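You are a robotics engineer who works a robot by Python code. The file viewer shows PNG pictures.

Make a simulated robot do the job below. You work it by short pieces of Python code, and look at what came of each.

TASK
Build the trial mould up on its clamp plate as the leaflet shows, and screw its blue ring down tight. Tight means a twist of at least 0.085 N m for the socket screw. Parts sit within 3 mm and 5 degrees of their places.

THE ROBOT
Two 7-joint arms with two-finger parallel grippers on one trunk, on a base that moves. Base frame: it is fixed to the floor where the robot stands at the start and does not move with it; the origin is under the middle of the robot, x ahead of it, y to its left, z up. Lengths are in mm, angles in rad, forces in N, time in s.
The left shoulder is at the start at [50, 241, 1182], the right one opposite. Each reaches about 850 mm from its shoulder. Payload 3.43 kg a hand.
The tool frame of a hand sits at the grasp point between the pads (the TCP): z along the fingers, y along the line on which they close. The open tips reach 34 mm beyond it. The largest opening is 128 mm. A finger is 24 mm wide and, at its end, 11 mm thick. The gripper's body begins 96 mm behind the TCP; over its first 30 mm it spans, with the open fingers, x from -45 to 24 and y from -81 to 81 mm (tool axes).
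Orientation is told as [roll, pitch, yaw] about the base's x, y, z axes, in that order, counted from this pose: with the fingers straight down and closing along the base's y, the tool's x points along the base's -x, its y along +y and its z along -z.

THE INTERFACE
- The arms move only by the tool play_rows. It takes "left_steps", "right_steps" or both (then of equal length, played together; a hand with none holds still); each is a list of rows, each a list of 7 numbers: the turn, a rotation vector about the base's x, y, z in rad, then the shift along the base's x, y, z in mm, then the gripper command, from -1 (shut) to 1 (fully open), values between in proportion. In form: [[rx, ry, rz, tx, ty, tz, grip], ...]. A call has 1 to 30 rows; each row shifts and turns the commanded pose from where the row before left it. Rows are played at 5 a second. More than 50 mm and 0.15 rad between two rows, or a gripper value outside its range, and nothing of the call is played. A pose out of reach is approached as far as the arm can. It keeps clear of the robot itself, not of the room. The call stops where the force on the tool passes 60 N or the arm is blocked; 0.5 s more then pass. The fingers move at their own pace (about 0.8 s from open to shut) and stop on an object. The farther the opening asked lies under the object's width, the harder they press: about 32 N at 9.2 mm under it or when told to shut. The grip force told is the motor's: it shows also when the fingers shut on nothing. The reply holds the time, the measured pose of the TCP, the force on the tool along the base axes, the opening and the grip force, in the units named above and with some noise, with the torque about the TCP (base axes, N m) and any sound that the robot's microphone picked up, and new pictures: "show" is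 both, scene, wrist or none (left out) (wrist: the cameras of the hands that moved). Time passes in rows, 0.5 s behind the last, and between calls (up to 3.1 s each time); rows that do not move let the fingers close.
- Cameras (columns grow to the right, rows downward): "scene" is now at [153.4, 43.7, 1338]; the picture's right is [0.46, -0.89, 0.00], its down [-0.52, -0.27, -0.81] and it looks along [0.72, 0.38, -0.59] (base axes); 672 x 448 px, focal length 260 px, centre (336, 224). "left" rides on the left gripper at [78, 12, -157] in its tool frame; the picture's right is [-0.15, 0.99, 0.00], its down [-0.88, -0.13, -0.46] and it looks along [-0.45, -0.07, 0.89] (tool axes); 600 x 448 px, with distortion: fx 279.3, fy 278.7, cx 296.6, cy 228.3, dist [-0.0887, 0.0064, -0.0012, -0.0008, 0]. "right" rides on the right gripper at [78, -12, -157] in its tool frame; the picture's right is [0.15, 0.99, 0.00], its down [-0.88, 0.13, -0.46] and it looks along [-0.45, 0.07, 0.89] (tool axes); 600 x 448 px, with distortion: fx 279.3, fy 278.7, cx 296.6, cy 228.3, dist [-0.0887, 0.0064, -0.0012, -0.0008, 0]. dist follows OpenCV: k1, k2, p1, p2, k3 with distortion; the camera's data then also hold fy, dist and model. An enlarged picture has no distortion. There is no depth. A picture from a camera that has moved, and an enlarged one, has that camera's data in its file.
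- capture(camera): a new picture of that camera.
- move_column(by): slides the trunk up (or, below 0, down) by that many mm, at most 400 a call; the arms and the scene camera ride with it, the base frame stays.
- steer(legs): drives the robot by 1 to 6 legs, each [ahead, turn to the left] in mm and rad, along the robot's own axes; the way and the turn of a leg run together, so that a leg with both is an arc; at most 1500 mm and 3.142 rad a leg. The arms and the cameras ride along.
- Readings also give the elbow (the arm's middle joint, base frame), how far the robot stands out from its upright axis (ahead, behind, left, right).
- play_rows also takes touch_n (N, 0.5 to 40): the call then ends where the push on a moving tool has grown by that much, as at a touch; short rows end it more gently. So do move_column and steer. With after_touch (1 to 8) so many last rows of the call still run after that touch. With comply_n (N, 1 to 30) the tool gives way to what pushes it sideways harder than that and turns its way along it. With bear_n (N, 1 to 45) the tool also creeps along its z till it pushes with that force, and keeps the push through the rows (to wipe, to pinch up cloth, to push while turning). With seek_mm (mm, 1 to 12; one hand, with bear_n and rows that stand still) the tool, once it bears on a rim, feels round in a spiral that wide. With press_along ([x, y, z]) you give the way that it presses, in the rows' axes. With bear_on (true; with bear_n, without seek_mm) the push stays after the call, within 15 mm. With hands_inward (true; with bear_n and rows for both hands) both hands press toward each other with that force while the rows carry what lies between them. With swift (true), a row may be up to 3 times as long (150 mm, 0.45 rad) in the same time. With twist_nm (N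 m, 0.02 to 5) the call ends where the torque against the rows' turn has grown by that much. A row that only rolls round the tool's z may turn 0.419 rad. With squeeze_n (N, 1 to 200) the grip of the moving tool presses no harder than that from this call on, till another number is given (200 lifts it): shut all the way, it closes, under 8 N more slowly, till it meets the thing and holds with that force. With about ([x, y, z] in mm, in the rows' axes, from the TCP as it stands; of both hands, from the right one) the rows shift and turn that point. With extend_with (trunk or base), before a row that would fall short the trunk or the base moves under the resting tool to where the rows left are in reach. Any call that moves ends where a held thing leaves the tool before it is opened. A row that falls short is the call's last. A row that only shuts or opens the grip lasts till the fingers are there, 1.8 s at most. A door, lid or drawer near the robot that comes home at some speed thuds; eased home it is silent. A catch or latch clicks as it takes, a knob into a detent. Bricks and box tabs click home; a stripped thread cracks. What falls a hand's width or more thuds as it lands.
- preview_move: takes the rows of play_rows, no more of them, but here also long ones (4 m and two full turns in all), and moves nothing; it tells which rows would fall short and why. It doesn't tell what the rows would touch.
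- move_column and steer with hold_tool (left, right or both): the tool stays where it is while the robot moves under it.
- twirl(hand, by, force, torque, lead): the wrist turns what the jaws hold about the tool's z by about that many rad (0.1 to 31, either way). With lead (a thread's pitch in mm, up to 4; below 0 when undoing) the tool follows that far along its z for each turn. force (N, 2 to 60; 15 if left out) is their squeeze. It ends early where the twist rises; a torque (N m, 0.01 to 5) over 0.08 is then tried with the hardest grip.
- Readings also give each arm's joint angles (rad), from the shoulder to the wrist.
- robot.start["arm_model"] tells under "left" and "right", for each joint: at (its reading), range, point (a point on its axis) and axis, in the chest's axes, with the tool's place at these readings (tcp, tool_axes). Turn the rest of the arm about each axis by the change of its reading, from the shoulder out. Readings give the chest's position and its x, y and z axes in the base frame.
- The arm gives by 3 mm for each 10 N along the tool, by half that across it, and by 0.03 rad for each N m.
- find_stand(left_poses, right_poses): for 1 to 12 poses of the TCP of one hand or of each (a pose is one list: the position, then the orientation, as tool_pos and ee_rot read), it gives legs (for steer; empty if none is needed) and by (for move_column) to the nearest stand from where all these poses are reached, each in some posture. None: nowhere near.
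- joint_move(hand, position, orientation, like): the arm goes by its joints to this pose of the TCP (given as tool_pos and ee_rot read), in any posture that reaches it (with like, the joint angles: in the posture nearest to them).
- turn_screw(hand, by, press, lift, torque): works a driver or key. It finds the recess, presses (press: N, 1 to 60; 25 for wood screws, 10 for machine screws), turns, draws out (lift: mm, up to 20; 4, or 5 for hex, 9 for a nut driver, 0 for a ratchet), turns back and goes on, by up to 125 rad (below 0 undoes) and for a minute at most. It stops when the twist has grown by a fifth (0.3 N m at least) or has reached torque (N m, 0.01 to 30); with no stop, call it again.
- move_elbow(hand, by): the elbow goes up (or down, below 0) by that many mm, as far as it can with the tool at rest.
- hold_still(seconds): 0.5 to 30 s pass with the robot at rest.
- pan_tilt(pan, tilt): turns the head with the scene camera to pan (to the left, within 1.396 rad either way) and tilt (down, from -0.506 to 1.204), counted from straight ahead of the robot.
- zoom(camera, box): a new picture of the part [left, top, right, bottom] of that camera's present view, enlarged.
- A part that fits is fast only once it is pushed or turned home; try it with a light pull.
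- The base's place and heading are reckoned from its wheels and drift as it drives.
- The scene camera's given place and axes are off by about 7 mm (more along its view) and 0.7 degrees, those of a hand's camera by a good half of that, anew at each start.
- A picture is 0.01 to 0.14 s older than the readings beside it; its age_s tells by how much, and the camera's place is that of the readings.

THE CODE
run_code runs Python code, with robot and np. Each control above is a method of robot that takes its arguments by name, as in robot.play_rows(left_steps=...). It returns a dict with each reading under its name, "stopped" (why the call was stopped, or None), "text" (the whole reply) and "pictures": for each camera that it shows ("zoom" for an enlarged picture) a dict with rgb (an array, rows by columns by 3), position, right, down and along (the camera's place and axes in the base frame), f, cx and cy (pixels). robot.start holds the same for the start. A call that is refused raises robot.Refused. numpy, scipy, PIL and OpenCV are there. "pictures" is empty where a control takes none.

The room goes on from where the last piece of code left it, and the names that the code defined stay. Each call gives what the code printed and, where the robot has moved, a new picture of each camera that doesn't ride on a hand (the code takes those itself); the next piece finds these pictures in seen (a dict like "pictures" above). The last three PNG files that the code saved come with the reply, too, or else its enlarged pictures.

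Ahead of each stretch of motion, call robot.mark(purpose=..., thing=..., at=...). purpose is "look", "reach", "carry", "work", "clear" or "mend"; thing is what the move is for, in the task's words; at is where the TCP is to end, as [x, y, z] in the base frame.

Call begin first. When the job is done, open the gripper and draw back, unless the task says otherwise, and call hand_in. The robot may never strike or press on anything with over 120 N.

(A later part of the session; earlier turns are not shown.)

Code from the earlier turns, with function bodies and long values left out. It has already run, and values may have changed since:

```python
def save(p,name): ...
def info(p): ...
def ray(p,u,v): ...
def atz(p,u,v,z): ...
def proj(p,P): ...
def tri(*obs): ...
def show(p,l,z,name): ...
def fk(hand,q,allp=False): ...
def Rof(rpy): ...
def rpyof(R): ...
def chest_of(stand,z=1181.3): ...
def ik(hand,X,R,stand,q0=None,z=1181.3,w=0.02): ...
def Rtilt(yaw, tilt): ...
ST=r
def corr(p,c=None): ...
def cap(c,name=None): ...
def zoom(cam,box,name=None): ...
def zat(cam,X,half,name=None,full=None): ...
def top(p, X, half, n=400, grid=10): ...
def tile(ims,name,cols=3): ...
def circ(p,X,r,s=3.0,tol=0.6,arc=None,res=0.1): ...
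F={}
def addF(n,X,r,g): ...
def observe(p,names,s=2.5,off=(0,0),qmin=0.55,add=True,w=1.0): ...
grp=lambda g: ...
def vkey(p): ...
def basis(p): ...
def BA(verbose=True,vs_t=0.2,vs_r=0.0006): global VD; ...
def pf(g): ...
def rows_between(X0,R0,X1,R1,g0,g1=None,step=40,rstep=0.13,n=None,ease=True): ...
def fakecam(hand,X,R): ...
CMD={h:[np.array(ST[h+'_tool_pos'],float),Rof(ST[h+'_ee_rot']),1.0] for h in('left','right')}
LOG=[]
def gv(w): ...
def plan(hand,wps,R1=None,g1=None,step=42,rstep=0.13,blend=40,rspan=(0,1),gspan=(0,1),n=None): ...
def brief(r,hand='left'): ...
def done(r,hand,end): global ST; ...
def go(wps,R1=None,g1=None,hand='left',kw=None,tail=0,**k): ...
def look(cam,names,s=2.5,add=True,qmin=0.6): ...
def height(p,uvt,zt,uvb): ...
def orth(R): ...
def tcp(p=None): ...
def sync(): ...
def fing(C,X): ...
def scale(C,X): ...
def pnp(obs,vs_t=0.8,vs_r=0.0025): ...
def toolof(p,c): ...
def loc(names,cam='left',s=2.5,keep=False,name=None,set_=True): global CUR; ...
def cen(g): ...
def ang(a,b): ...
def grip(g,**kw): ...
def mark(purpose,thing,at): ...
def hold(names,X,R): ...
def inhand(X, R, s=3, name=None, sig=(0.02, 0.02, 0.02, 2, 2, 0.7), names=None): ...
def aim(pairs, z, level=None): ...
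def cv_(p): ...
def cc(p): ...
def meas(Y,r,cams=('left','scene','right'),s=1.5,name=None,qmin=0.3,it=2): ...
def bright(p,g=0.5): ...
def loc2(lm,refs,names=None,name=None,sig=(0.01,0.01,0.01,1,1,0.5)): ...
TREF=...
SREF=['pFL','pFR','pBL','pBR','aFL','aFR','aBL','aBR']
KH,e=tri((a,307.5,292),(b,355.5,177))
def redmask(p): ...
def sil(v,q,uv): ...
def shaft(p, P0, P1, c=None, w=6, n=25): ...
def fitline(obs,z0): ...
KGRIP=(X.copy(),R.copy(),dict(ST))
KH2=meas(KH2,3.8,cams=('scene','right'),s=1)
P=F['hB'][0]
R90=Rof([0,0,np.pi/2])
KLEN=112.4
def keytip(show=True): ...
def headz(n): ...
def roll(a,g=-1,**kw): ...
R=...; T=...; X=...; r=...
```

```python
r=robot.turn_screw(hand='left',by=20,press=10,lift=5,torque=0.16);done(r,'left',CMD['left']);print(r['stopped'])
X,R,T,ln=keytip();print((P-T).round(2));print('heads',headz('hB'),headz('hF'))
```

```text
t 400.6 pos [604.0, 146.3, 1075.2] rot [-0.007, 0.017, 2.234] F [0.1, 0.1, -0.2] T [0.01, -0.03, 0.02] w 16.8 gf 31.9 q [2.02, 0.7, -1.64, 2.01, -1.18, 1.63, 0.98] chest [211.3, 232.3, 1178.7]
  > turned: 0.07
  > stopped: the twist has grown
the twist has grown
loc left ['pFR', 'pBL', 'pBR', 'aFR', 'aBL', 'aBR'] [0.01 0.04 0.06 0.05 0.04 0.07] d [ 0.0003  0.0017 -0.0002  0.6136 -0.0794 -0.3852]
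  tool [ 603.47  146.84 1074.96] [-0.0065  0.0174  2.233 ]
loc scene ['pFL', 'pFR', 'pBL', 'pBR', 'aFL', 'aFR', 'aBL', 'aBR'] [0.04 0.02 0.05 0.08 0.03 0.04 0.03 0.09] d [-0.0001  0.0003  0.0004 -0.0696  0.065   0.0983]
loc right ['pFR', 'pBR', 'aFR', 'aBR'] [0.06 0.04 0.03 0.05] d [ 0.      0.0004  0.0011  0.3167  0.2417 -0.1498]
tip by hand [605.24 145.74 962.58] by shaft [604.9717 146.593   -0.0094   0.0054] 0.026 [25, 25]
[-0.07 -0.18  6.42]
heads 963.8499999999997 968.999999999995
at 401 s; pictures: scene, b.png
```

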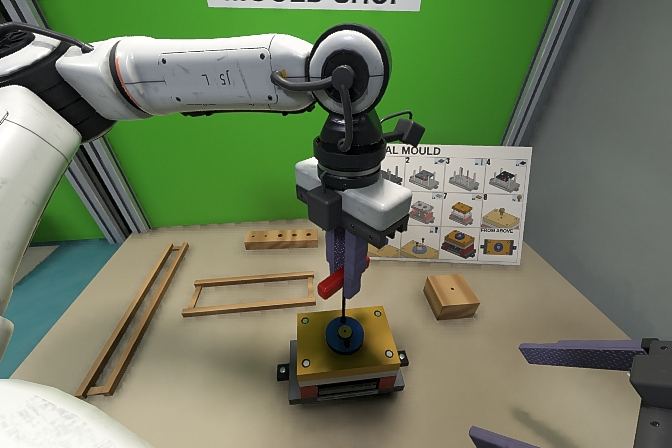

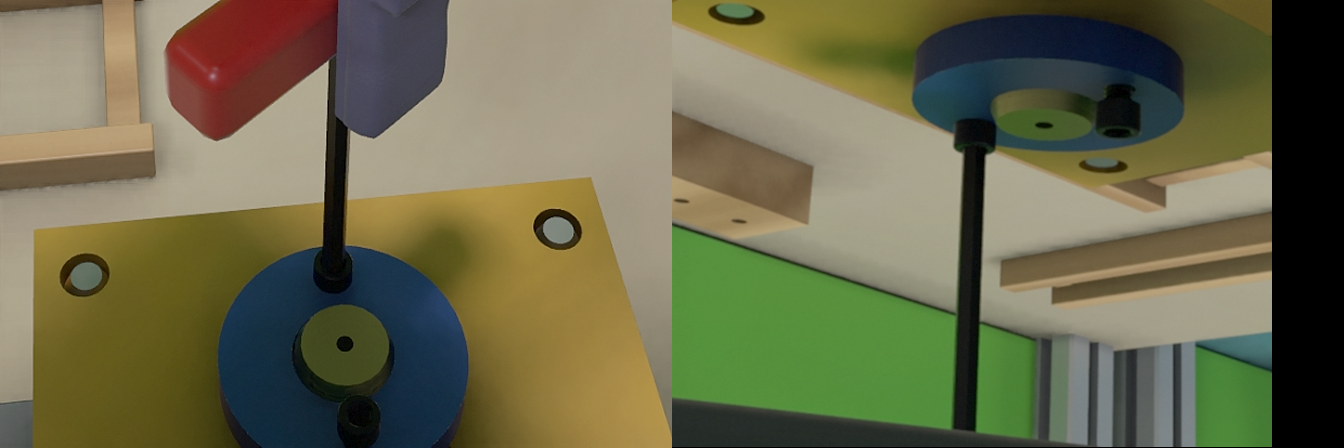

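```python
def tz(n=5):
    v=np.array([robot.hold_still(seconds=0.5)['left_ft_torque'] for i in range(n)]);print('   torque',v.mean(0).round(3),v[:,2]);return v.mean(0)[2]
def nip(a,n,tw):
    X,R=CMD['left'][:2];z=Rof(ST['left_ee_rot'])[:,2];y0=ST['left_ee_rot'][2]
    r=robot.play_rows(left_steps=[[*(z*a),0,0,0,-1]]*n,twist_nm=tw);done(r,'left',CMD['left']);print('   yaw change',round(r['left_ee_rot'][2]-y0,3));return r
t0=tz(4)
nip(0.008,30,0.12);t1=tz(4);print(t1-t0)
```

```text
torque [-0.005  0.    -0.022] [-0.03  0.01 -0.02 -0.05]
t 405.1 pos [604.9, 146.3, 1075.1] rot [-0.004, 0.013, 2.171] F [0.3, -0.3, -0.2] T [0.03, 0.06, 0.13] w 16.8 gf 31.9 q [2.01, 0.71, -1.63, 2.0, -1.18, 1.63, 0.91] chest [211.4, 232.3, 1178.9]
  > left joints allow a turn about the tool's z of: [4.014, -2.618]
  > stopped in row 10 (left hand): the torque grew by the amount asked; the commanded pose is now the measured one
   yaw change -0.063
   torque [0.055 0.058 0.09 ] [0.1  0.08 0.1  0.08]
0.11250000000000002
at 407 s; pictures: scene
```

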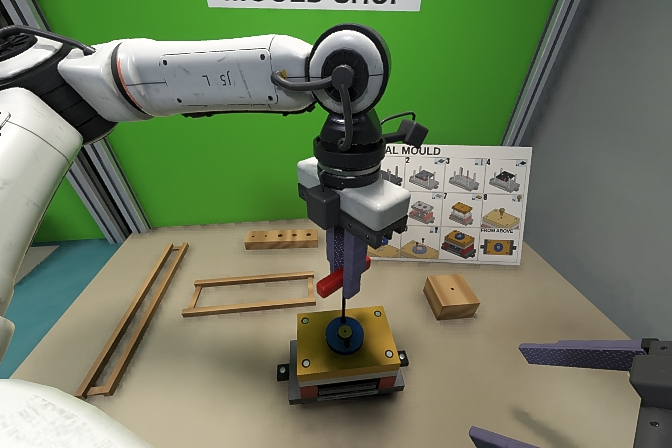

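```python
nip(0.006,3,0.09);t1=tz(5)
```

```text
t 408.2 pos [605.3, 146.0, 1075.1] rot [-0.004, 0.008, 2.163] F [-0.3, -0.2, 0.3] T [-0.02, 0.05, 0.1] w 16.8 gf 31.9 q [2.01, 0.7, -1.63, 2.0, -1.18, 1.63, 0.9] chest [211.4, 232.3, 1178.9]
  > left joints allow a turn about the tool's z of: [4.014, -2.618]
  > stopped in row 3 (left hand): the torque grew by the amount asked; the commanded pose is now the measured one
   yaw change -0.008
   torque [0.008 0.024 0.096] [0.07 0.12 0.12 0.09 0.08]
at 411 s; pictures: scene
```

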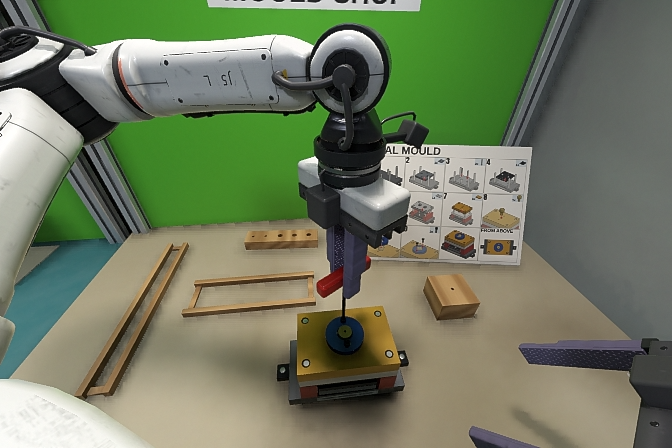

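```python
def nip0(a,n=1):
    z=Rof(ST['left_ee_rot'])[:,2];y0=ST['left_ee_rot'][2]
    r=robot.play_rows(left_steps=[[*(z*a/n),0,0,0,-1]]*n);done(r,'left',CMD['left']);print('   yaw change',round(r['left_ee_rot'][2]-y0,3));return r
nip0(0.012,2);t1=tz(5)
```

```text
t 411.3 pos [605.4, 146.0, 1075.1] rot [-0.002, 0.007, 2.156] F [-0.1, 0.5, -0.9] T [-0.01, 0.03, 0.21] w 16.8 gf 31.9 q [2.01, 0.7, -1.63, 2.0, -1.18, 1.64, 0.89] chest [211.4, 232.3, 1178.9]
  > left joints allow a turn about the tool's z of: [4.014, -2.618]
   yaw change -0.007
   torque [0.012 0.046 0.152] [0.14 0.15 0.12 0.17 0.18]
at 414 s; pictures: scene
```

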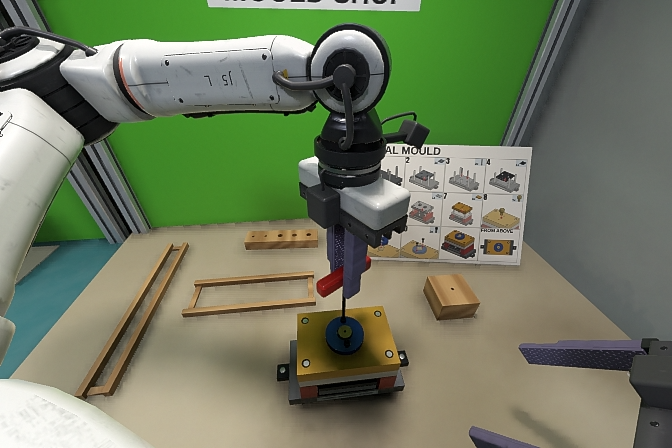

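```python
nip0(-0.035,1)
X,R=loc(TREF[:-1],s=3.5)
P=F['hF'][0]
mark('carry','T-handle hex key',[P[0],P[1],1087])
go([X+[0,0,9]],step=3,kw=dict(touch_n=8))
if not ST['stopped']:
    go([X+[0,0,16],[P[0],P[1],X[2]+16],[P[0],P[1],P[2]+6.5+KLEN]],Rof([0,0,3.85]),blend=[5,2],rstep=0.148,tail=4)
    X,R,T,ln=keytip();print((P-T).round(2));print('heads',headz('hB'),headz('hF'))
```

```text
t 414.3 pos [605.8, 145.8, 1075.3] rot [-0.002, 0.006, 2.18] F [0.0, 0.5, -0.1] T [0.01, -0.03, 0.03] w 16.8 gf 32.0 q [2.01, 0.7, -1.63, 2.0, -1.18, 1.64, 0.91] chest [211.4, 232.4, 1178.9]
  > left joints allow a turn about the tool's z of: [4.014, -2.618]
   yaw change 0.024
loc left ['pFR', 'pBL', 'pBR', 'aFR', 'aBL', 'aBR'] [0.07 0.04 0.04 0.03 0.04 0.04] d [-0.002  -0.0001  0.0018  0.1227  0.5947  1.0266]
  tool [ 604.94  146.22 1074.94] [0.0005 0.0053 2.1746]
t 415.2 pos [605.3, 145.6, 1083.9] rot [-0.002, 0.006, 2.18] F [0.0, 0.9, -0.8] T [-0.03, 0.03, 0.02] w 16.8 gf 31.9 q [2.02, 0.7, -1.62, 1.98, -1.16, 1.65, 0.91] chest [211.4, 232.3, 1178.9]
  > left joints allow a turn about the tool's z of: [4.014, -2.618]
t 418.9 pos [563.0, 145.8, 1088.4] rot [-0.005, 0.003, -2.424] F [-0.9, 0.4, -0.9] T [-0.02, -0.03, 0.0] w 16.8 gf 31.8 q [2.26, 0.63, -1.82, 2.06, -1.01, 1.48, 2.64] chest [211.4, 232.4, 1178.9]
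  > left_mean force: [-0.27, -0.04, -0.5]
  > left joints allow a turn about the tool's z of: [5.76, -0.873]
loc left ['pFL', 'pFR', 'pBL', 'pBR', 'aFL', 'aFR', 'aBL', 'aBR'] [0.12 0.04 0.03 0.07 0.06 0.02 0.09 0.06] d [-0.0007  0.002  -0.0011  0.8417  0.3291  0.5841]
  tool [ 562.16  146.41 1087.33] [-0.0002  0.0026 -2.4252]
loc scene ['pFL', 'pFR', 'pBL', 'aFL', 'aFR', 'aBL'] [0.04 0.06 0.03 0.1  0.06 0.01] d [-0.0002  0.0001  0.0001  0.0021 -0.0714  0.0828]
loc right ['pFR', 'pBR', 'aFR', 'aBR'] [0.06 0.02 0.03 0.04] d [-0.0001  0.0004  0.001   0.2802  0.2484 -0.1075]
tip by hand [562.36 146.63 974.93] by shaft [562.3715 146.6494  -0.0144  -0.0241] 0.078 [21, 21]
[ 0.51 -0.73 -5.93]
heads 965.2499999999984 968.8999999999951
at 419 s; pictures: scene, b.png
```

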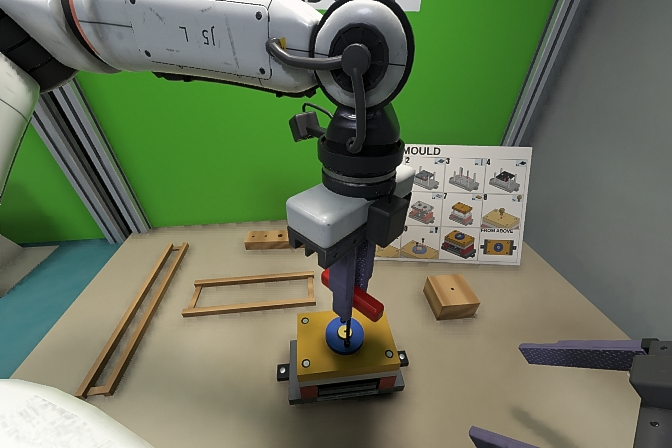

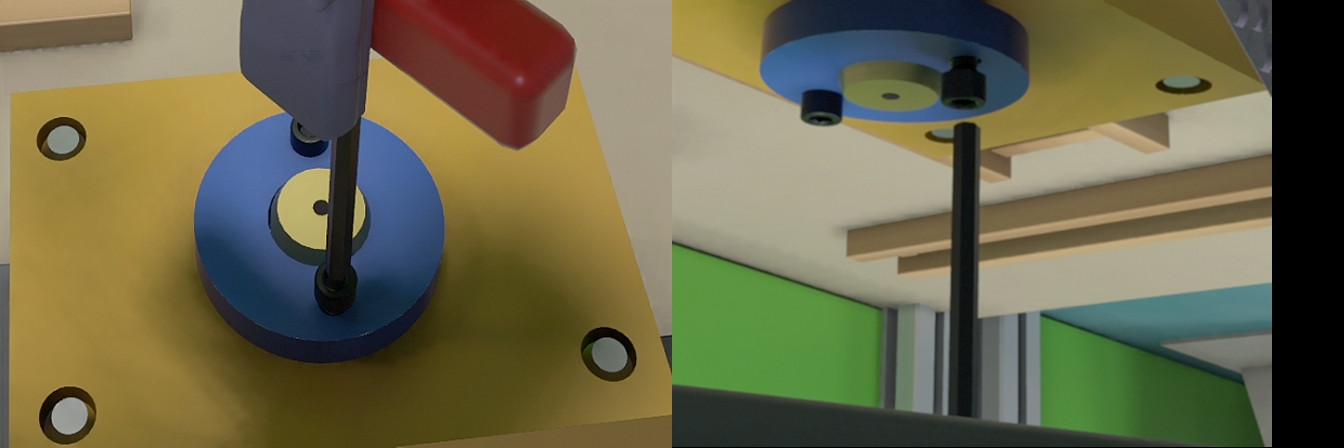

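```python
mark('work','near socket screw',[P[0],P[1],1075])
r=robot.turn_screw(hand='left',by=30,press=10,lift=5,torque=0.16);done(r,'left',CMD['left']);print(r['stopped'])
X,R,T,ln=keytip();print((P-T).round(2));print('heads',headz('hB'),headz('hF'))
```

```text
t 475.5 pos [563.4, 146.2, 1086.6] rot [0.004, 0.011, -1.246] F [-0.9, 0.7, -0.5] T [0.03, -0.04, -0.02] w 16.8 gf 32.6 q [1.75, 0.61, -1.26, 2.06, -1.23, 1.87, -2.28] chest [211.4, 232.3, 1178.7]
  > turned: 13.334
None
loc left ['pFL', 'pBL', 'aFL', 'aBL'] [0.04 0.03 0.05 0.04] d [ 0.0004  0.0002  0.0011  0.1818 -0.0817 -0.1816]
  tool [ 562.41  146.46 1085.58] [ 0.0059  0.0114 -1.2473]
loc scene ['pFL', 'pFR', 'pBL', 'pBR', 'aFL', 'aFR', 'aBL', 'aBR'] [0.03 0.03 0.01 0.07 0.04 0.03 0.   0.09] d [-0.0001  0.0001  0.0003  0.0061 -0.0019  0.0865]
loc right ['pFR', 'pBR', 'aFR', 'aBR'] [0.04 0.03 0.   0.03] d [-0.0002  0.0003  0.0008  0.3272  0.2043 -0.2121]
tip by hand [562.62 147.88 973.19] by shaft [562.8793 147.0189  -0.0014  -0.0077] 0.013 [23, 22]
[ 0.   -1.1  -4.19]
heads 965.1499999999985 966.5499999999972
at 476 s; pictures: scene, b.png
```

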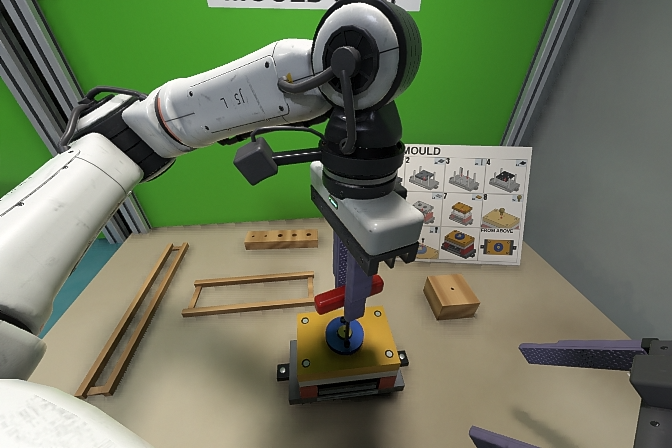

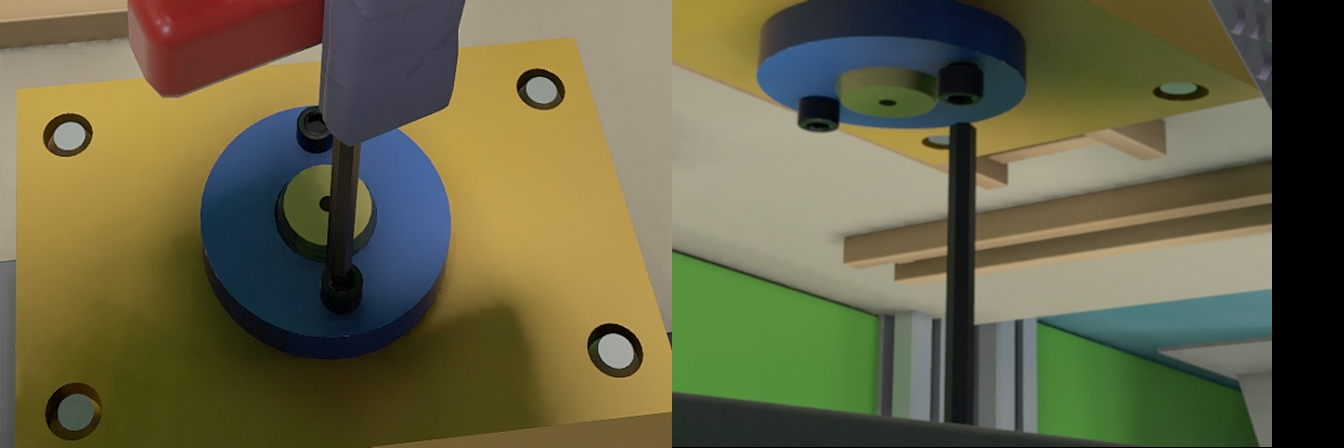

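```python
go([[P[0],P[1]-0.5,X[2]-1.0]],Rof([0,0,rpyof(R)[2]]),n=1)
roll(5.0)
X,R,T,ln=keytip();Th=X+R@[-0.6,0,KLEN];print((P-T).round(2),(P-Th).round(2))
if np.linalg.norm((P-Th)[:2])<1.5:
    r=robot.turn_screw(hand='left',by=20,press=10,lift=5,torque=0.16);done(r,'left',CMD['left']);print(r['stopped'])
    X,R,T,ln=keytip();print((P-T).round(2));print('heads',headz('hB'),headz('hF'))
```

```text
t 476.1 pos [564.8, 145.7, 1084.8] rot [0.001, 0.001, -1.248] F [-0.1, -0.3, -0.9] T [-0.02, 0.0, -0.03] w 16.8 gf 31.7 q [1.77, 0.62, -1.29, 2.06, -1.23, 1.84, -2.3] chest [211.4, 232.6, 1178.9]
  > left joints allow a turn about the tool's z of: [0.698, -5.934]
t 479.5 pos [564.4, 145.4, 1084.9] rot [-0.002, -0.001, -2.535] F [-0.3, -0.6, -0.3] T [-0.04, 0.02, 0.04] w 16.8 gf 31.9 q [2.4, 0.59, -1.99, 2.06, -0.93, 1.36, 2.45] chest [212.3, 233.1, 1178.8]
  > left_mean force: [0.0, -0.03, -0.59]
  > left joints allow a turn about the tool's z of: [5.76, -1.047]
loc left ['pFL', 'pFR', 'pBL', 'pBR', 'aFL', 'aFR', 'aBL', 'aBR'] [0.07 0.03 0.06 0.05 0.08 0.01 0.04 0.05] d [-0.0008  0.0004 -0.002  -0.1543  0.3454  0.1868]
  tool [ 564.34  145.61 1084.84] [-0.0021 -0.0028 -2.5343]
loc scene ['pFL', 'pFR', 'pBL', 'aFL', 'aFR', 'aBL'] [0.03 0.04 0.02 0.03 0.02 0.02] d [-0.0001  0.0001 -0.0002 -0.0863 -0.0448 -0.0072]
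loc right ['pFR', 'pBR', 'aFR', 'aBR'] [0.08 0.02 0.06 0.01] d [-0.0002  0.0004  0.0008  0.318   0.214  -0.169 ]
tip by hand [563.95 145.62 972.44] by shaft [563.8977 145.4133  -0.0032  -0.0127] 0.091 [23, 25]
[-1.02  0.51 -3.44] [-0.58  0.64 -3.44]
t 543.6 pos [563.5, 145.5, 1084.9] rot [0.003, 0.014, -1.336] F [-1.1, 0.1, 0.1] T [0.0, 0.01, -0.03] w 16.8 gf 31.7 q [1.72, 0.6, -1.24, 2.06, -1.25, 1.88, -2.37] chest [212.0, 232.5, 1180.9]
  > turned: 5.603
None
loc left ['pFL', 'pBL', 'aFL', 'aBL'] [0.07 0.01 0.   0.06] d [-0.0006 -0.0013 -0.0004 -0.6216  0.5307 -0.7317]
  tool [ 562.99  145.71 1084.31] [ 0.0039  0.0122 -1.337 ]
loc scene ['pFL', 'pFR', 'pBL', 'pBR', 'aFL', 'aFR', 'aBL', 'aBR'] [0.06 0.04 0.05 0.05 0.05 0.03 0.06 0.07] d [ 0.0001  0.0003  0.0003 -0.0414  0.1143  0.0269]
loc right ['pFR', 'pBR', 'aFR', 'aBR'] [0.03 0.04 0.01 0.03] d [-0.0001  0.0003  0.0009  0.2897  0.2174 -0.1539]
tip by hand [563.1  147.15 971.92] by shaft [563.3314 146.2089  -0.0027  -0.0106] 0.028 [16, 25]
[-0.45 -0.29 -2.92]
heads 965.0999999999985 964.8999999999987
at 544 s; pictures: scene, b.png
```

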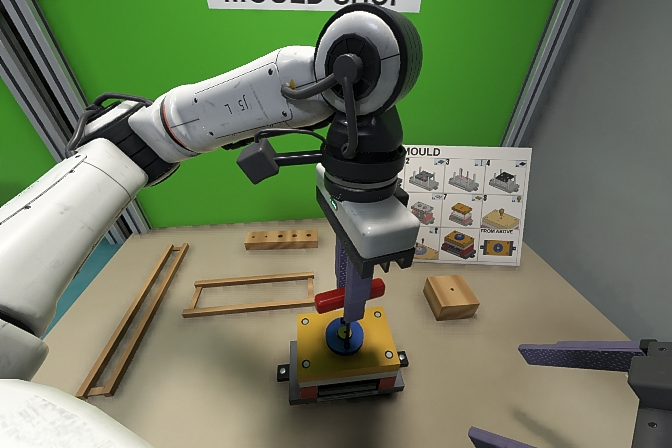

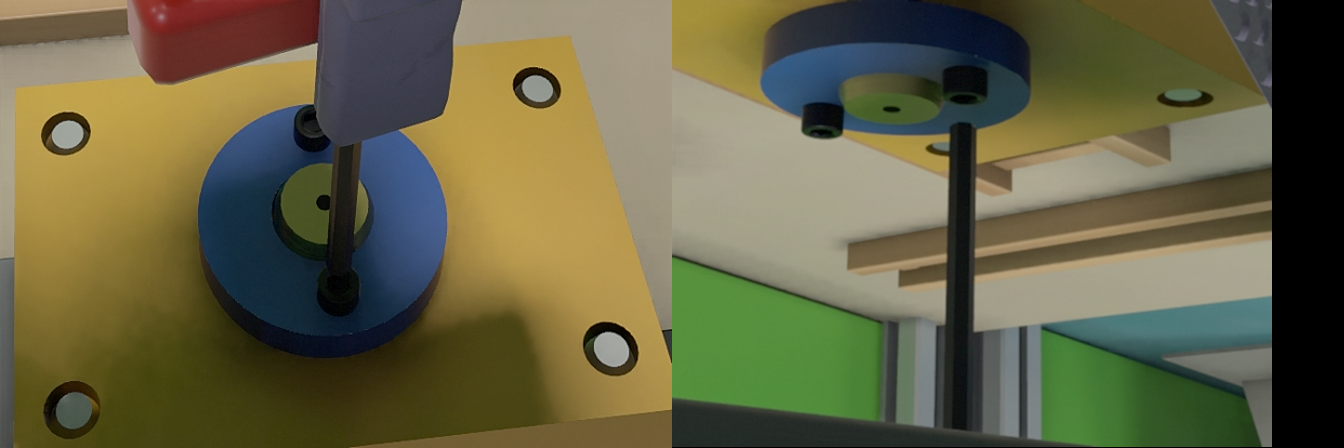

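```python
ks=set()
for l in LOG:ks|=set(l.keys())
print([k for k in ks if k not in robot.start]);print([ (l['t'],x) for l in LOG for x in l['text'].split('\n') if any(w in x for w in('sound','crack','thud','click','heard'))])
go([[P[0],P[1]-0.3,X[2]-1.5]],Rof([0,0,rpyof(R)[2]]),n=1)
roll(4.19)
X,R,T,ln=keytip();Th=X+R@[-0.7,0,KLEN];print((P-T).round(2),(P-Th).round(2))
if np.linalg.norm((P-Th)[:2])<1.5:
    r=robot.turn_screw(hand='left',by=10,press=10,lift=5,torque=0.16);done(r,'left',CMD['left']);print(r['stopped'])
    X,R,T,ln=keytip();print((P-T).round(2));print('heads',headz('hB'),headz('hF'))
```

```text
['turned', "left joints allow a turn about the tool's z of", 'right_mean force', 'stopped in row 14 (left hand)', 'stopped in row 8 (left hand)', 'stopped in row 3 (left hand)', 'stops so far', 'stopped in row 13 (left hand)', 'stopped in row 10 (left hand)', "right joints allow a turn about the tool's z of", 'left_mean force', 'stopped in row 7 (left hand)', 'stopped in row 18 (left hand)']
[]
t 544.2 pos [564.1, 145.6, 1082.9] rot [0.0, -0.001, -1.335] F [-0.2, 0.6, -0.6] T [0.02, -0.03, 0.01] w 16.8 gf 32.4 q [1.74, 0.62, -1.27, 2.07, -1.24, 1.85, -2.38] chest [211.9, 232.6, 1180.7]
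  > left joints allow a turn about the tool's z of: [0.524, -6.109]
t 547.1 pos [564.3, 145.5, 1082.7] rot [0.003, 0.002, 2.852] F [-1.1, 1.0, -0.5] T [-0.03, -0.04, 0.01] w 16.8 gf 32.0 q [2.23, 0.64, -1.81, 2.08, -1.04, 1.48, 1.65] chest [211.3, 232.1, 1181.9]
  > left_mean force: [0.23, 0.32, -0.2]
  > left joints allow a turn about the tool's z of: [4.712, -1.92]
loc left ['pFL', 'pFR', 'pBL', 'pBR', 'aFL', 'aFR', 'aBL', 'aBR'] [0.02 0.07 0.04 0.1  0.07 0.03 0.07 0.1 ] d [ 0.0004  0.0001  0.0013  0.1368  0.4436 -1.1629]
  tool [ 563.    145.97 1082.45] [0.0039 0.0018 2.8505]
loc scene ['pFL', 'pFR', 'pBL', 'pBR', 'aFL', 'aFR', 'aBL', 'aBR'] [0.06 0.03 0.03 0.09 0.02 0.03 0.02 0.08] d [-0.0001  0.0003  0.0003 -0.0494 -0.0352  0.0573]
loc right ['pFR', 'pBR', 'aFR', 'aBR'] [0.04 0.02 0.01 0.03] d [-0.0003  0.0003  0.0008  0.3115  0.2208 -0.2088]
tip by hand [563.06 145.49 970.05] by shaft [563.4424 147.3309  -0.0553  -0.0737] 0.029 [15, 25]
[-0.56 -1.41 -1.05] [ 0.49  0.23 -1.05]
t 559.0 pos [562.7, 144.4, 1076.6] rot [-0.009, -0.002, 2.219] F [-0.1, 0.2, -1.0] T [-0.04, -0.03, -0.01] w 16.8 gf 32.0 q [2.11, 0.64, -1.7, 2.08, -1.1, 1.54, 1.06] chest [211.3, 232.0, 1181.7]
  > turned: 0.087
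  > stopped: the twist has grown
the twist has grown
loc left ['pFR', 'pBL', 'pBR', 'aFR', 'aBL', 'aBR'] [0.03 0.07 0.05 0.02 0.03 0.08] d [-0.0005  0.0019 -0.      0.6374  0.0978  0.1418]
  tool [ 562.86  144.59 1074.92] [-0.0062 -0.0016  2.2175]
loc scene ['pFL', 'pFR', 'pBL', 'pBR', 'aFL', 'aFR', 'aBL', 'aBR'] [0.05 0.08 0.02 0.07 0.01 0.04 0.06 0.1 ] d [0.     0.0001 0.0005 0.0325 0.0188 0.0433]
loc right ['pFR', 'pBR', 'aFR', 'aBR'] [0.06 0.02 0.03 0.01] d [-0.0001  0.0005  0.0006  0.2528  0.1773 -0.0832]
tip by hand [563.3  145.15 962.52] by shaft [562.6805 145.7061   0.0023  -0.0047] 0.08 [23, 25]
[0.2  0.21 6.48]
heads 965.2499999999984 967.5499999999963
at 559 s; pictures: scene, b.png
```

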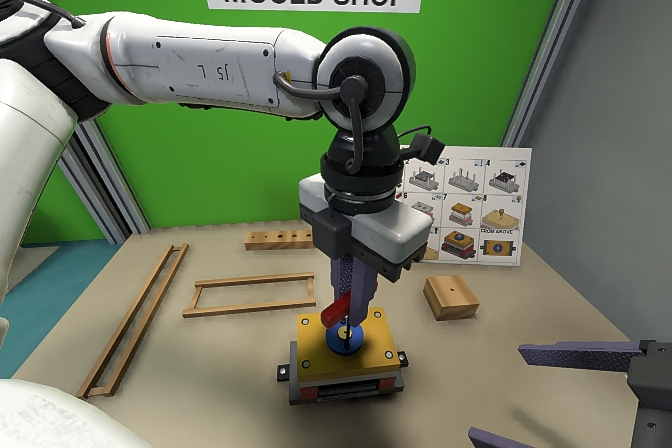

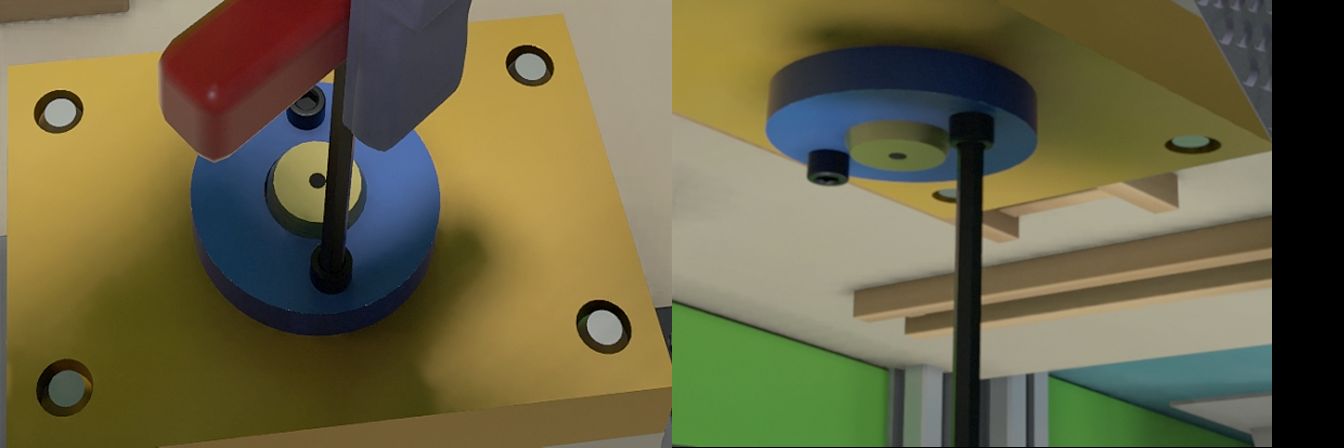

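```python
t0=tz(3)
nip(0.008,30,0.12);t1=tz(3)
if t1<0.13:
    nip0(0.012,2);t1=tz(5)
print(t0,t1)
```

```text
torque [ 0.017 -0.017  0.013] [0.01 0.01 0.02]
t 564.5 pos [562.7, 144.7, 1076.5] rot [-0.006, 0.001, 2.098] F [0.2, 0.0, 0.2] T [-0.02, 0.04, 0.1] w 16.8 gf 32.4 q [2.09, 0.65, -1.68, 2.09, -1.12, 1.56, 0.95] chest [211.3, 232.1, 1181.9]
  > left joints allow a turn about the tool's z of: [4.014, -2.618]
  > stopped in row 18 (left hand): the torque grew by the amount asked; the commanded pose is now the measured one
   yaw change -0.121
   torque [-0.013  0.017  0.11 ] [0.09 0.13 0.11]
t 566.5 pos [562.7, 144.9, 1076.5] rot [-0.006, 0.0, 2.091] F [-0.6, 0.6, 0.5] T [-0.05, 0.01, 0.26] w 16.8 gf 32.5 q [2.09, 0.65, -1.68, 2.09, -1.12, 1.56, 0.94] chest [211.3, 232.1, 1181.9]
  > left joints allow a turn about the tool's z of: [4.014, -2.618]
   yaw change -0.007
   torque [-0.044  0.02   0.208] [0.21 0.2  0.22 0.21 0.2 ]
0.013333333333333334 0.20800000000000002
at 569 s; pictures: scene
```

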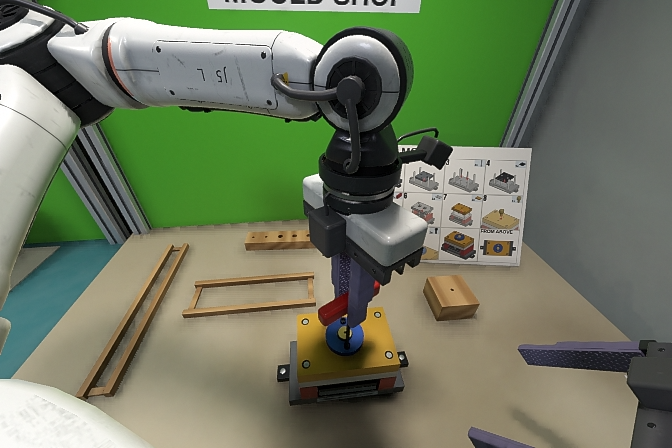

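```python
nip0(-0.05,1)
X,R=loc(TREF[:-1],s=3.5)
mark('carry','T-handle hex key',[KH2[0],KH2[1],967])
go([X+[0,0,9]],step=3,kw=dict(touch_n=8))
def keyat():
    X,R=loc([],set_=False);loc(SREF,'scene');loc(['pFR','pBR','aFR','aBR'],'right');T=X+R@[0,0,KLEN]+[-1.5,0.5,0]
    Hh=meas(KH2,3.4,cams=('scene','right'),s=1)
    a=zat('scene',T+[0,0,20],30);b=zat('right',T+[0,0,10],30);tile([a['rgb'],b['rgb']],'b.png')
    ob=[shaft(a,T+[0,0,8],T+[0,0,55],w=4),shaft(b,T+[0,0,4],np.r_[T[:2],938],w=4)];v,m,n=fitline(ob,T[2])
    print('tip by hand',T.round(2),'by shaft',v.round(4),round(m,3),n,'to hole',(Hh-np.r_[v[:2],T[2]]).round(2));return Hh-np.r_[v[:2],T[2]],v[2:]
if not ST['stopped']:
    go([X+[0,0,30],[685,-80,X[2]+22],[KH2[0],KH2[1],1065],[KH2[0],KH2[1],KH2[2]+14+KLEN]],R90,blend=[14,25,15],rspan=(0.05,0.8),step=35,tail=5)
    dd,ln=keyat();print('heads',headz('hB'),headz('hF'))
    a=zat('right',[584,146,960],20);b=zat('scene',[584,146,960],20);tile([bright(a,.7),bright(b,.7)],'a.png')
```

```text
t 569.6 pos [563.8, 144.9, 1075.4] rot [-0.005, 0.001, 2.126] F [-0.1, 0.1, 0.2] T [-0.02, -0.02, -0.02] w 16.8 gf 32.3 q [2.09, 0.65, -1.68, 2.09, -1.11, 1.55, 0.98] chest [211.3, 232.0, 1181.9]
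  > left joints allow a turn about the tool's z of: [4.014, -2.618]
   yaw change 0.035
loc left ['pFR', 'pBL', 'pBR', 'aFR', 'aBL', 'aBR'] [0.02 0.04 0.04 0.04 0.05 0.08] d [ 0.0026  0.0021  0.0011  0.9597 -0.9956 -0.3897]
  tool [ 562.96  145.41 1074.92] [-0.0014  0.0023  2.1236]
t 570.7 pos [562.5, 143.7, 1083.7] rot [-0.004, 0.002, 2.135] F [-0.1, -0.3, 0.0] T [-0.01, 0.03, -0.01] w 16.8 gf 31.6 q [2.1, 0.65, -1.67, 2.07, -1.1, 1.57, 0.98] chest [211.3, 232.0, 1181.9]
  > left joints allow a turn about the tool's z of: [4.014, -2.618]
t 574.1 pos [698.8, -102.4, 1027.0] rot [-0.002, -0.001, 1.58] F [-0.1, 0.4, -0.8] T [-0.03, 0.05, -0.02] w 16.8 gf 32.4 q [1.76, -0.21, -1.73, 0.46, -1.32, 1.65, -0.31] chest [211.3, 232.0, 1181.4]
  > left_mean force: [0.12, -0.22, -0.26]
  > left joints allow a turn about the tool's z of: [2.618, -3.316]
loc left [] [] d [0. 0. 0. 0. 0. 0.]
  tool [ 698.84 -102.86 1027.34] [-0.001  -0.0004  1.5774]
loc scene ['pFL', 'pFR', 'pBL', 'pBR', 'aFL', 'aFR', 'aBL', 'aBR'] [0.05 0.08 0.03 0.1  0.09 0.05 0.02 0.12] d [-0.0003  0.0003  0.0002 -0.0407 -0.1058  0.0683]
loc right ['pFR', 'pBR', 'aFR', 'aBR'] [0.07 0.04 0.03 0.06] d [ 0.      0.0004  0.0012  0.3041  0.2681 -0.1148]
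meas [ 697.42 -102.06  899.25] [0.16 0.16] [('scene', [697.57, -102.21, 899.26], np.float64(3.38), 1.0), ('right', [697.13, -101.99, 899.26], np.float64(3.38), 0.78)]
tip by hand [ 697.45 -102.32  914.94] by shaft [ 697.2548 -101.1234   -0.0023   -0.0065] 0.007 [25, 25] to hole [  0.17  -0.94 -15.69]
heads 965.0999999999985 964.9999999999986
at 574 s; pictures: scene, b.png, a.png
```

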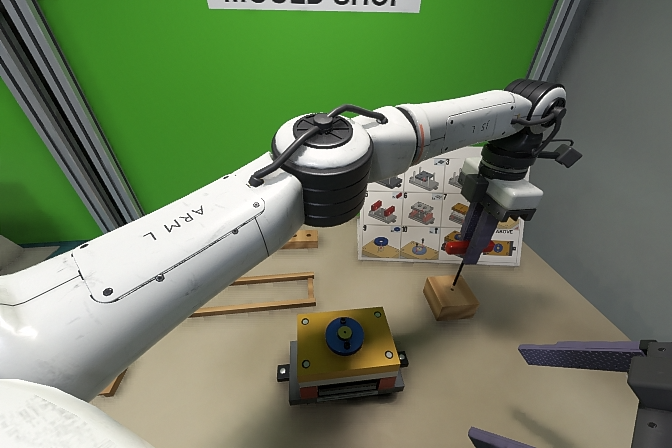

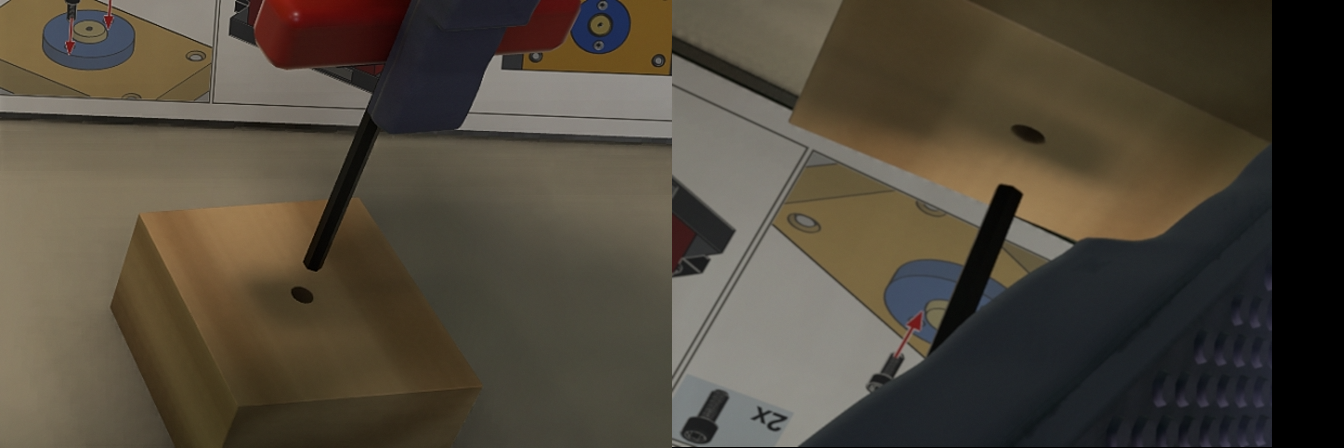

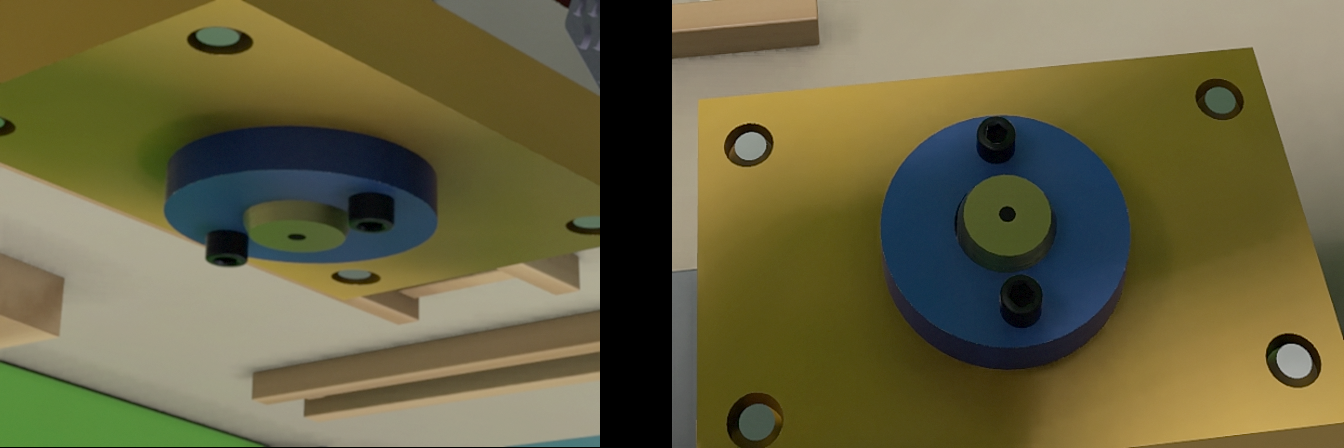

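```python
Xc=CMD['left'][0]
go([Xc+[dd[0]*.8,dd[1]*.8,dd[2]+3.5]],n=2,tail=2)
dd,ln=keyat()
if np.linalg.norm(dd[:2])<1.0:
    Xa=CMD['left'][0]+[dd[0]*.8,dd[1]*.8,-1.5]
    go([Xa,Xa+[0,0,dd[2]+1.5-45.5]],blend=0.2,step=3.5,kw=dict(touch_n=4),tail=2)
    print(tcp()[0].round(1),KGRIP[0].round(1))
    a=zat('scene',KH+[0,0,30],45);b=zat('right',KH+[0,0,20],30);tile([a['rgb'],b['rgb']],'a.png')
```

```text
t 575.0 pos [698.1, -103.9, 1015.2] rot [-0.002, -0.001, 1.58] F [-0.8, -0.4, -0.2] T [-0.07, -0.01, 0.0] w 16.8 gf 32.3 q [1.74, -0.21, -1.73, 0.47, -1.32, 1.63, -0.3] chest [211.3, 232.1, 1181.4]
  > left_mean force: [0.79, -0.09, -0.61]
  > left joints allow a turn about the tool's z of: [2.618, -3.316]
loc left [] [] d [0. 0. 0. 0. 0. 0.]
  tool [ 699.38 -103.38 1014.7 ] [-0.0024  0.0004  1.5772]
loc scene ['pFL', 'pFR', 'pBL', 'pBR', 'aFL', 'aFR', 'aBL', 'aBR'] [0.05 0.03 0.03 0.07 0.07 0.04 0.03 0.08] d [-0.0002  0.0002  0.0004  0.0163 -0.0194  0.1298]
loc right ['pFR', 'pBR', 'aFR', 'aBR'] [0.07 0.03 0.04 0.05] d [-0.0002  0.0004  0.001   0.307   0.285  -0.1248]
meas [ 697.4  -102.06  899.31] [0.13 0.13] [('scene', [697.53, -102.2, 899.3], np.float64(3.48), 0.83), ('right', [697.19, -102.0, 899.3], np.float64(3.41), 0.79)]
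tip by hand [ 698.15 -102.92  902.3 ] by shaft [ 697.0779 -102.5278   -0.0028   -0.0065] 0.011 [25, 25] to hole [ 0.32  0.47 -3.  ]
t 578.7 pos [699.0, -104.8, 968.9] rot [-0.002, -0.001, 1.58] F [-0.2, 0.1, 0.6] T [0.0, 0.01, 0.0] w 16.8 gf 32.1 q [1.66, -0.18, -1.76, 0.53, -1.35, 1.55, -0.28] chest [211.5, 233.4, 1182.3]
  > left joints allow a turn about the tool's z of: [2.618, -3.316]
  > stopped in row 16 (left hand): the force on the tool changed by as much as was asked; the commanded pose now lies on the row's line, as far along as the tool got
[ 700.6 -103.2  968.4] [ 697.6 -101.   967.1]
at 579 s; pictures: scene, b.png, a.png
```

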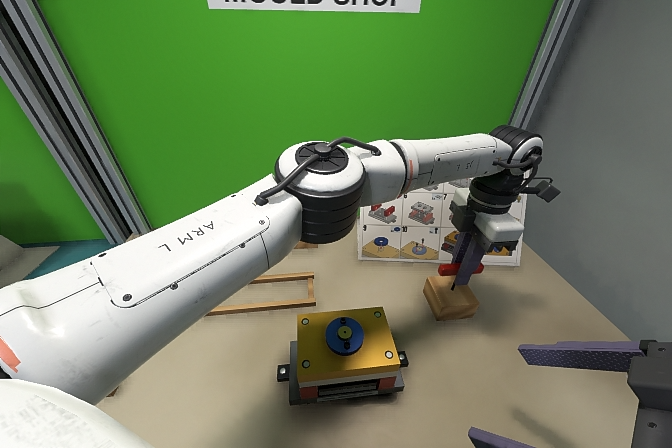

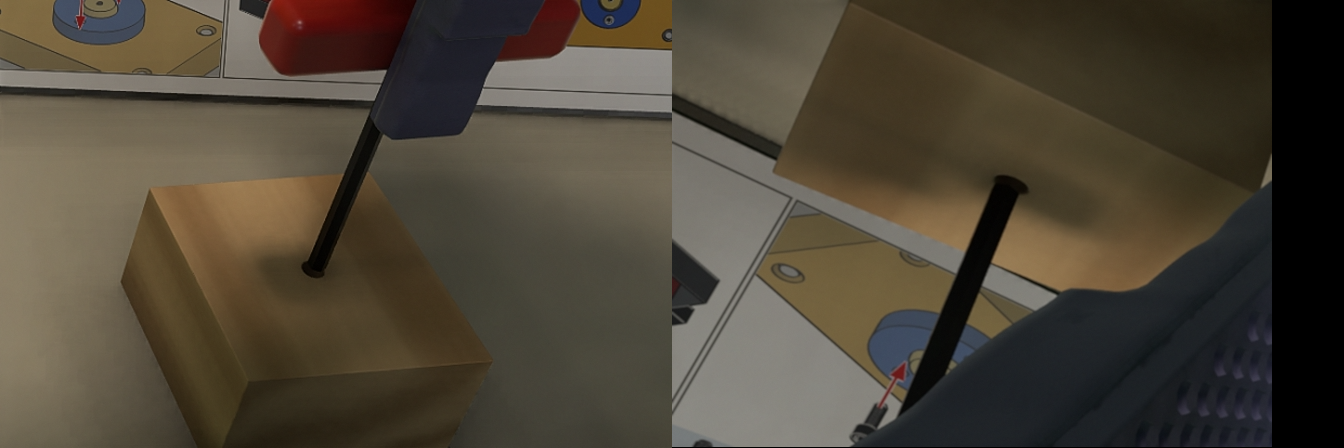

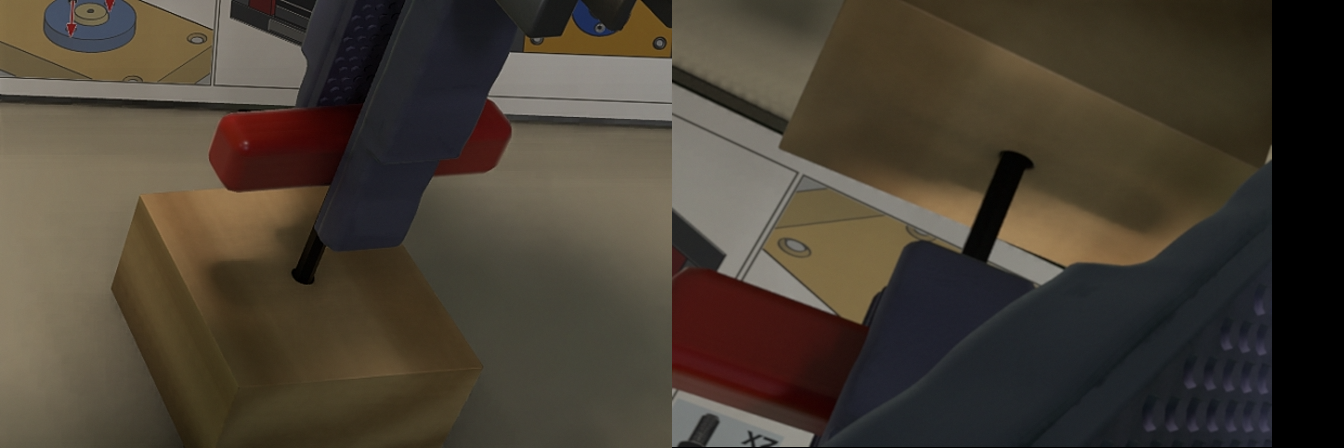

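```python
Xc=CMD['left'][0]
mark('clear','T-handle hex key',[660,-40,1130])
grip(gv(40))
go([Xc+[0,0,85],[660,-40,1130]],None,gv(90),blend=25,gspan=(0.45,1),step=35,tail=2)
loc(SREF,'scene');loc(['pFR','pBR','aFR','aBR'],'right');print('heads',headz('hB'),headz('hF'));meas(F['bt'][0],10.4,cams=('scene','right'))
a=zat('scene',[580,146,920],105);b=zat('right',[570,135,915],85);tile([bright(a,.8),bright(b,.7)[::-1,::-1]],'a.png')
a=zat('right',[560,146,895],30);b=zat('scene',KH+[0,0,30],70);tile([bright(a,.45)[::-1,::-1],b['rgb']],'b.png')
print([ (l['t'],x) for l in LOG for x in l['text'].split('\n') if any(w in x for w in('sound','crack','thud','click','heard'))])
```

```text
t 579.5 pos [699.1, -104.7, 968.9] rot [-0.002, -0.001, 1.58] F [0.0, -0.9, -0.8] T [0.01, 0.02, -0.02] w 39.8 gf 0.0 q [1.66, -0.18, -1.76, 0.53, -1.35, 1.55, -0.28] chest [211.6, 233.4, 1182.4]
  > left_mean force: [-0.19, -0.13, 0.29]
  > left joints allow a turn about the tool's z of: [2.618, -3.316]
t 581.7 pos [660.4, -39.0, 1129.3] rot [-0.005, -0.001, 1.577] F [-0.6, -0.2, 0.6] T [-0.01, -0.05, 0.01] w 90.4 gf 0.1 q [1.97, 0.08, -1.62, 1.01, -1.23, 1.77, -0.03] chest [211.6, 233.3, 1182.4]
  > left_mean force: [-0.07, 0.09, 0.24]
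  > left joints allow a turn about the tool's z of: [2.967, -3.142]
loc scene ['pFL', 'pFR', 'pBL', 'pBR', 'aFL', 'aFR', 'aBL', 'aBR'] [0.05 0.07 0.03 0.07 0.01 0.06 0.05 0.05] d [ 0.0001  0.0001  0.0003 -0.0169  0.0991  0.0161]
loc right ['pFR', 'pBR', 'aFR', 'aBR'] [0.06 0.03 0.02 0.04] d [-0.      0.0004  0.0011  0.2705  0.2823 -0.0932]
heads 965.1499999999985 963.9999999999995
meas [583.72 146.4  963.51] [0. 0.] [('scene', [583.72, 146.4, 963.5], np.float64(10.51), 1.0), ('right', [583.74, 146.41, 963.5], np.float64(10.6), 0.69)]
[]
at 582 s; pictures: scene, a.png, b.png
```

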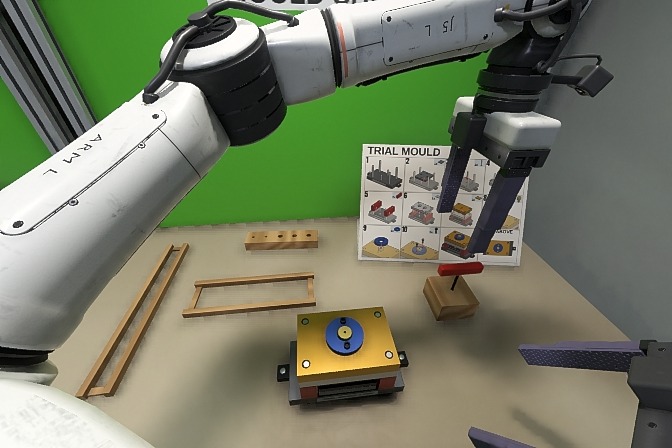

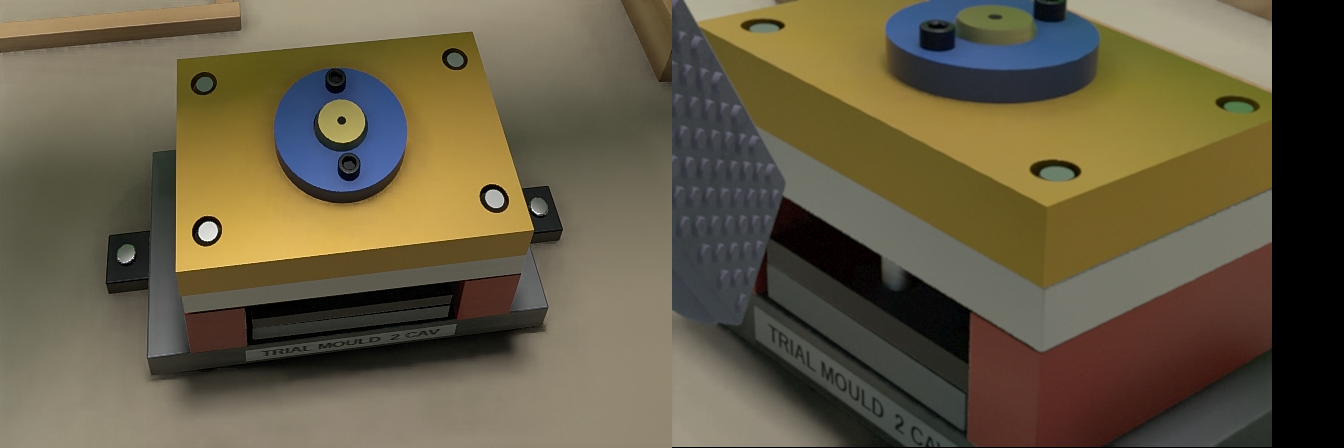

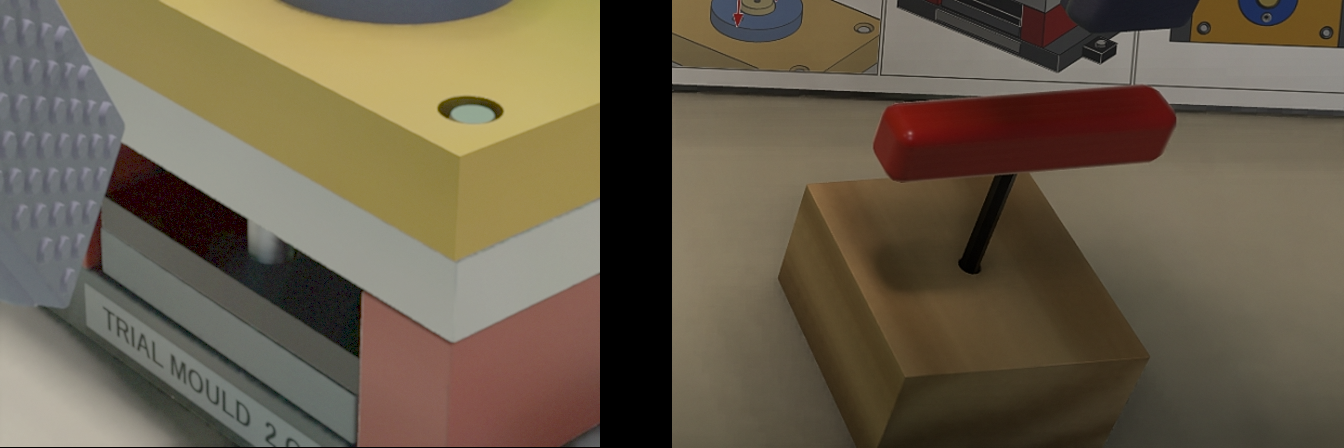

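Request:
hand_in()

```text
Handed in.
```

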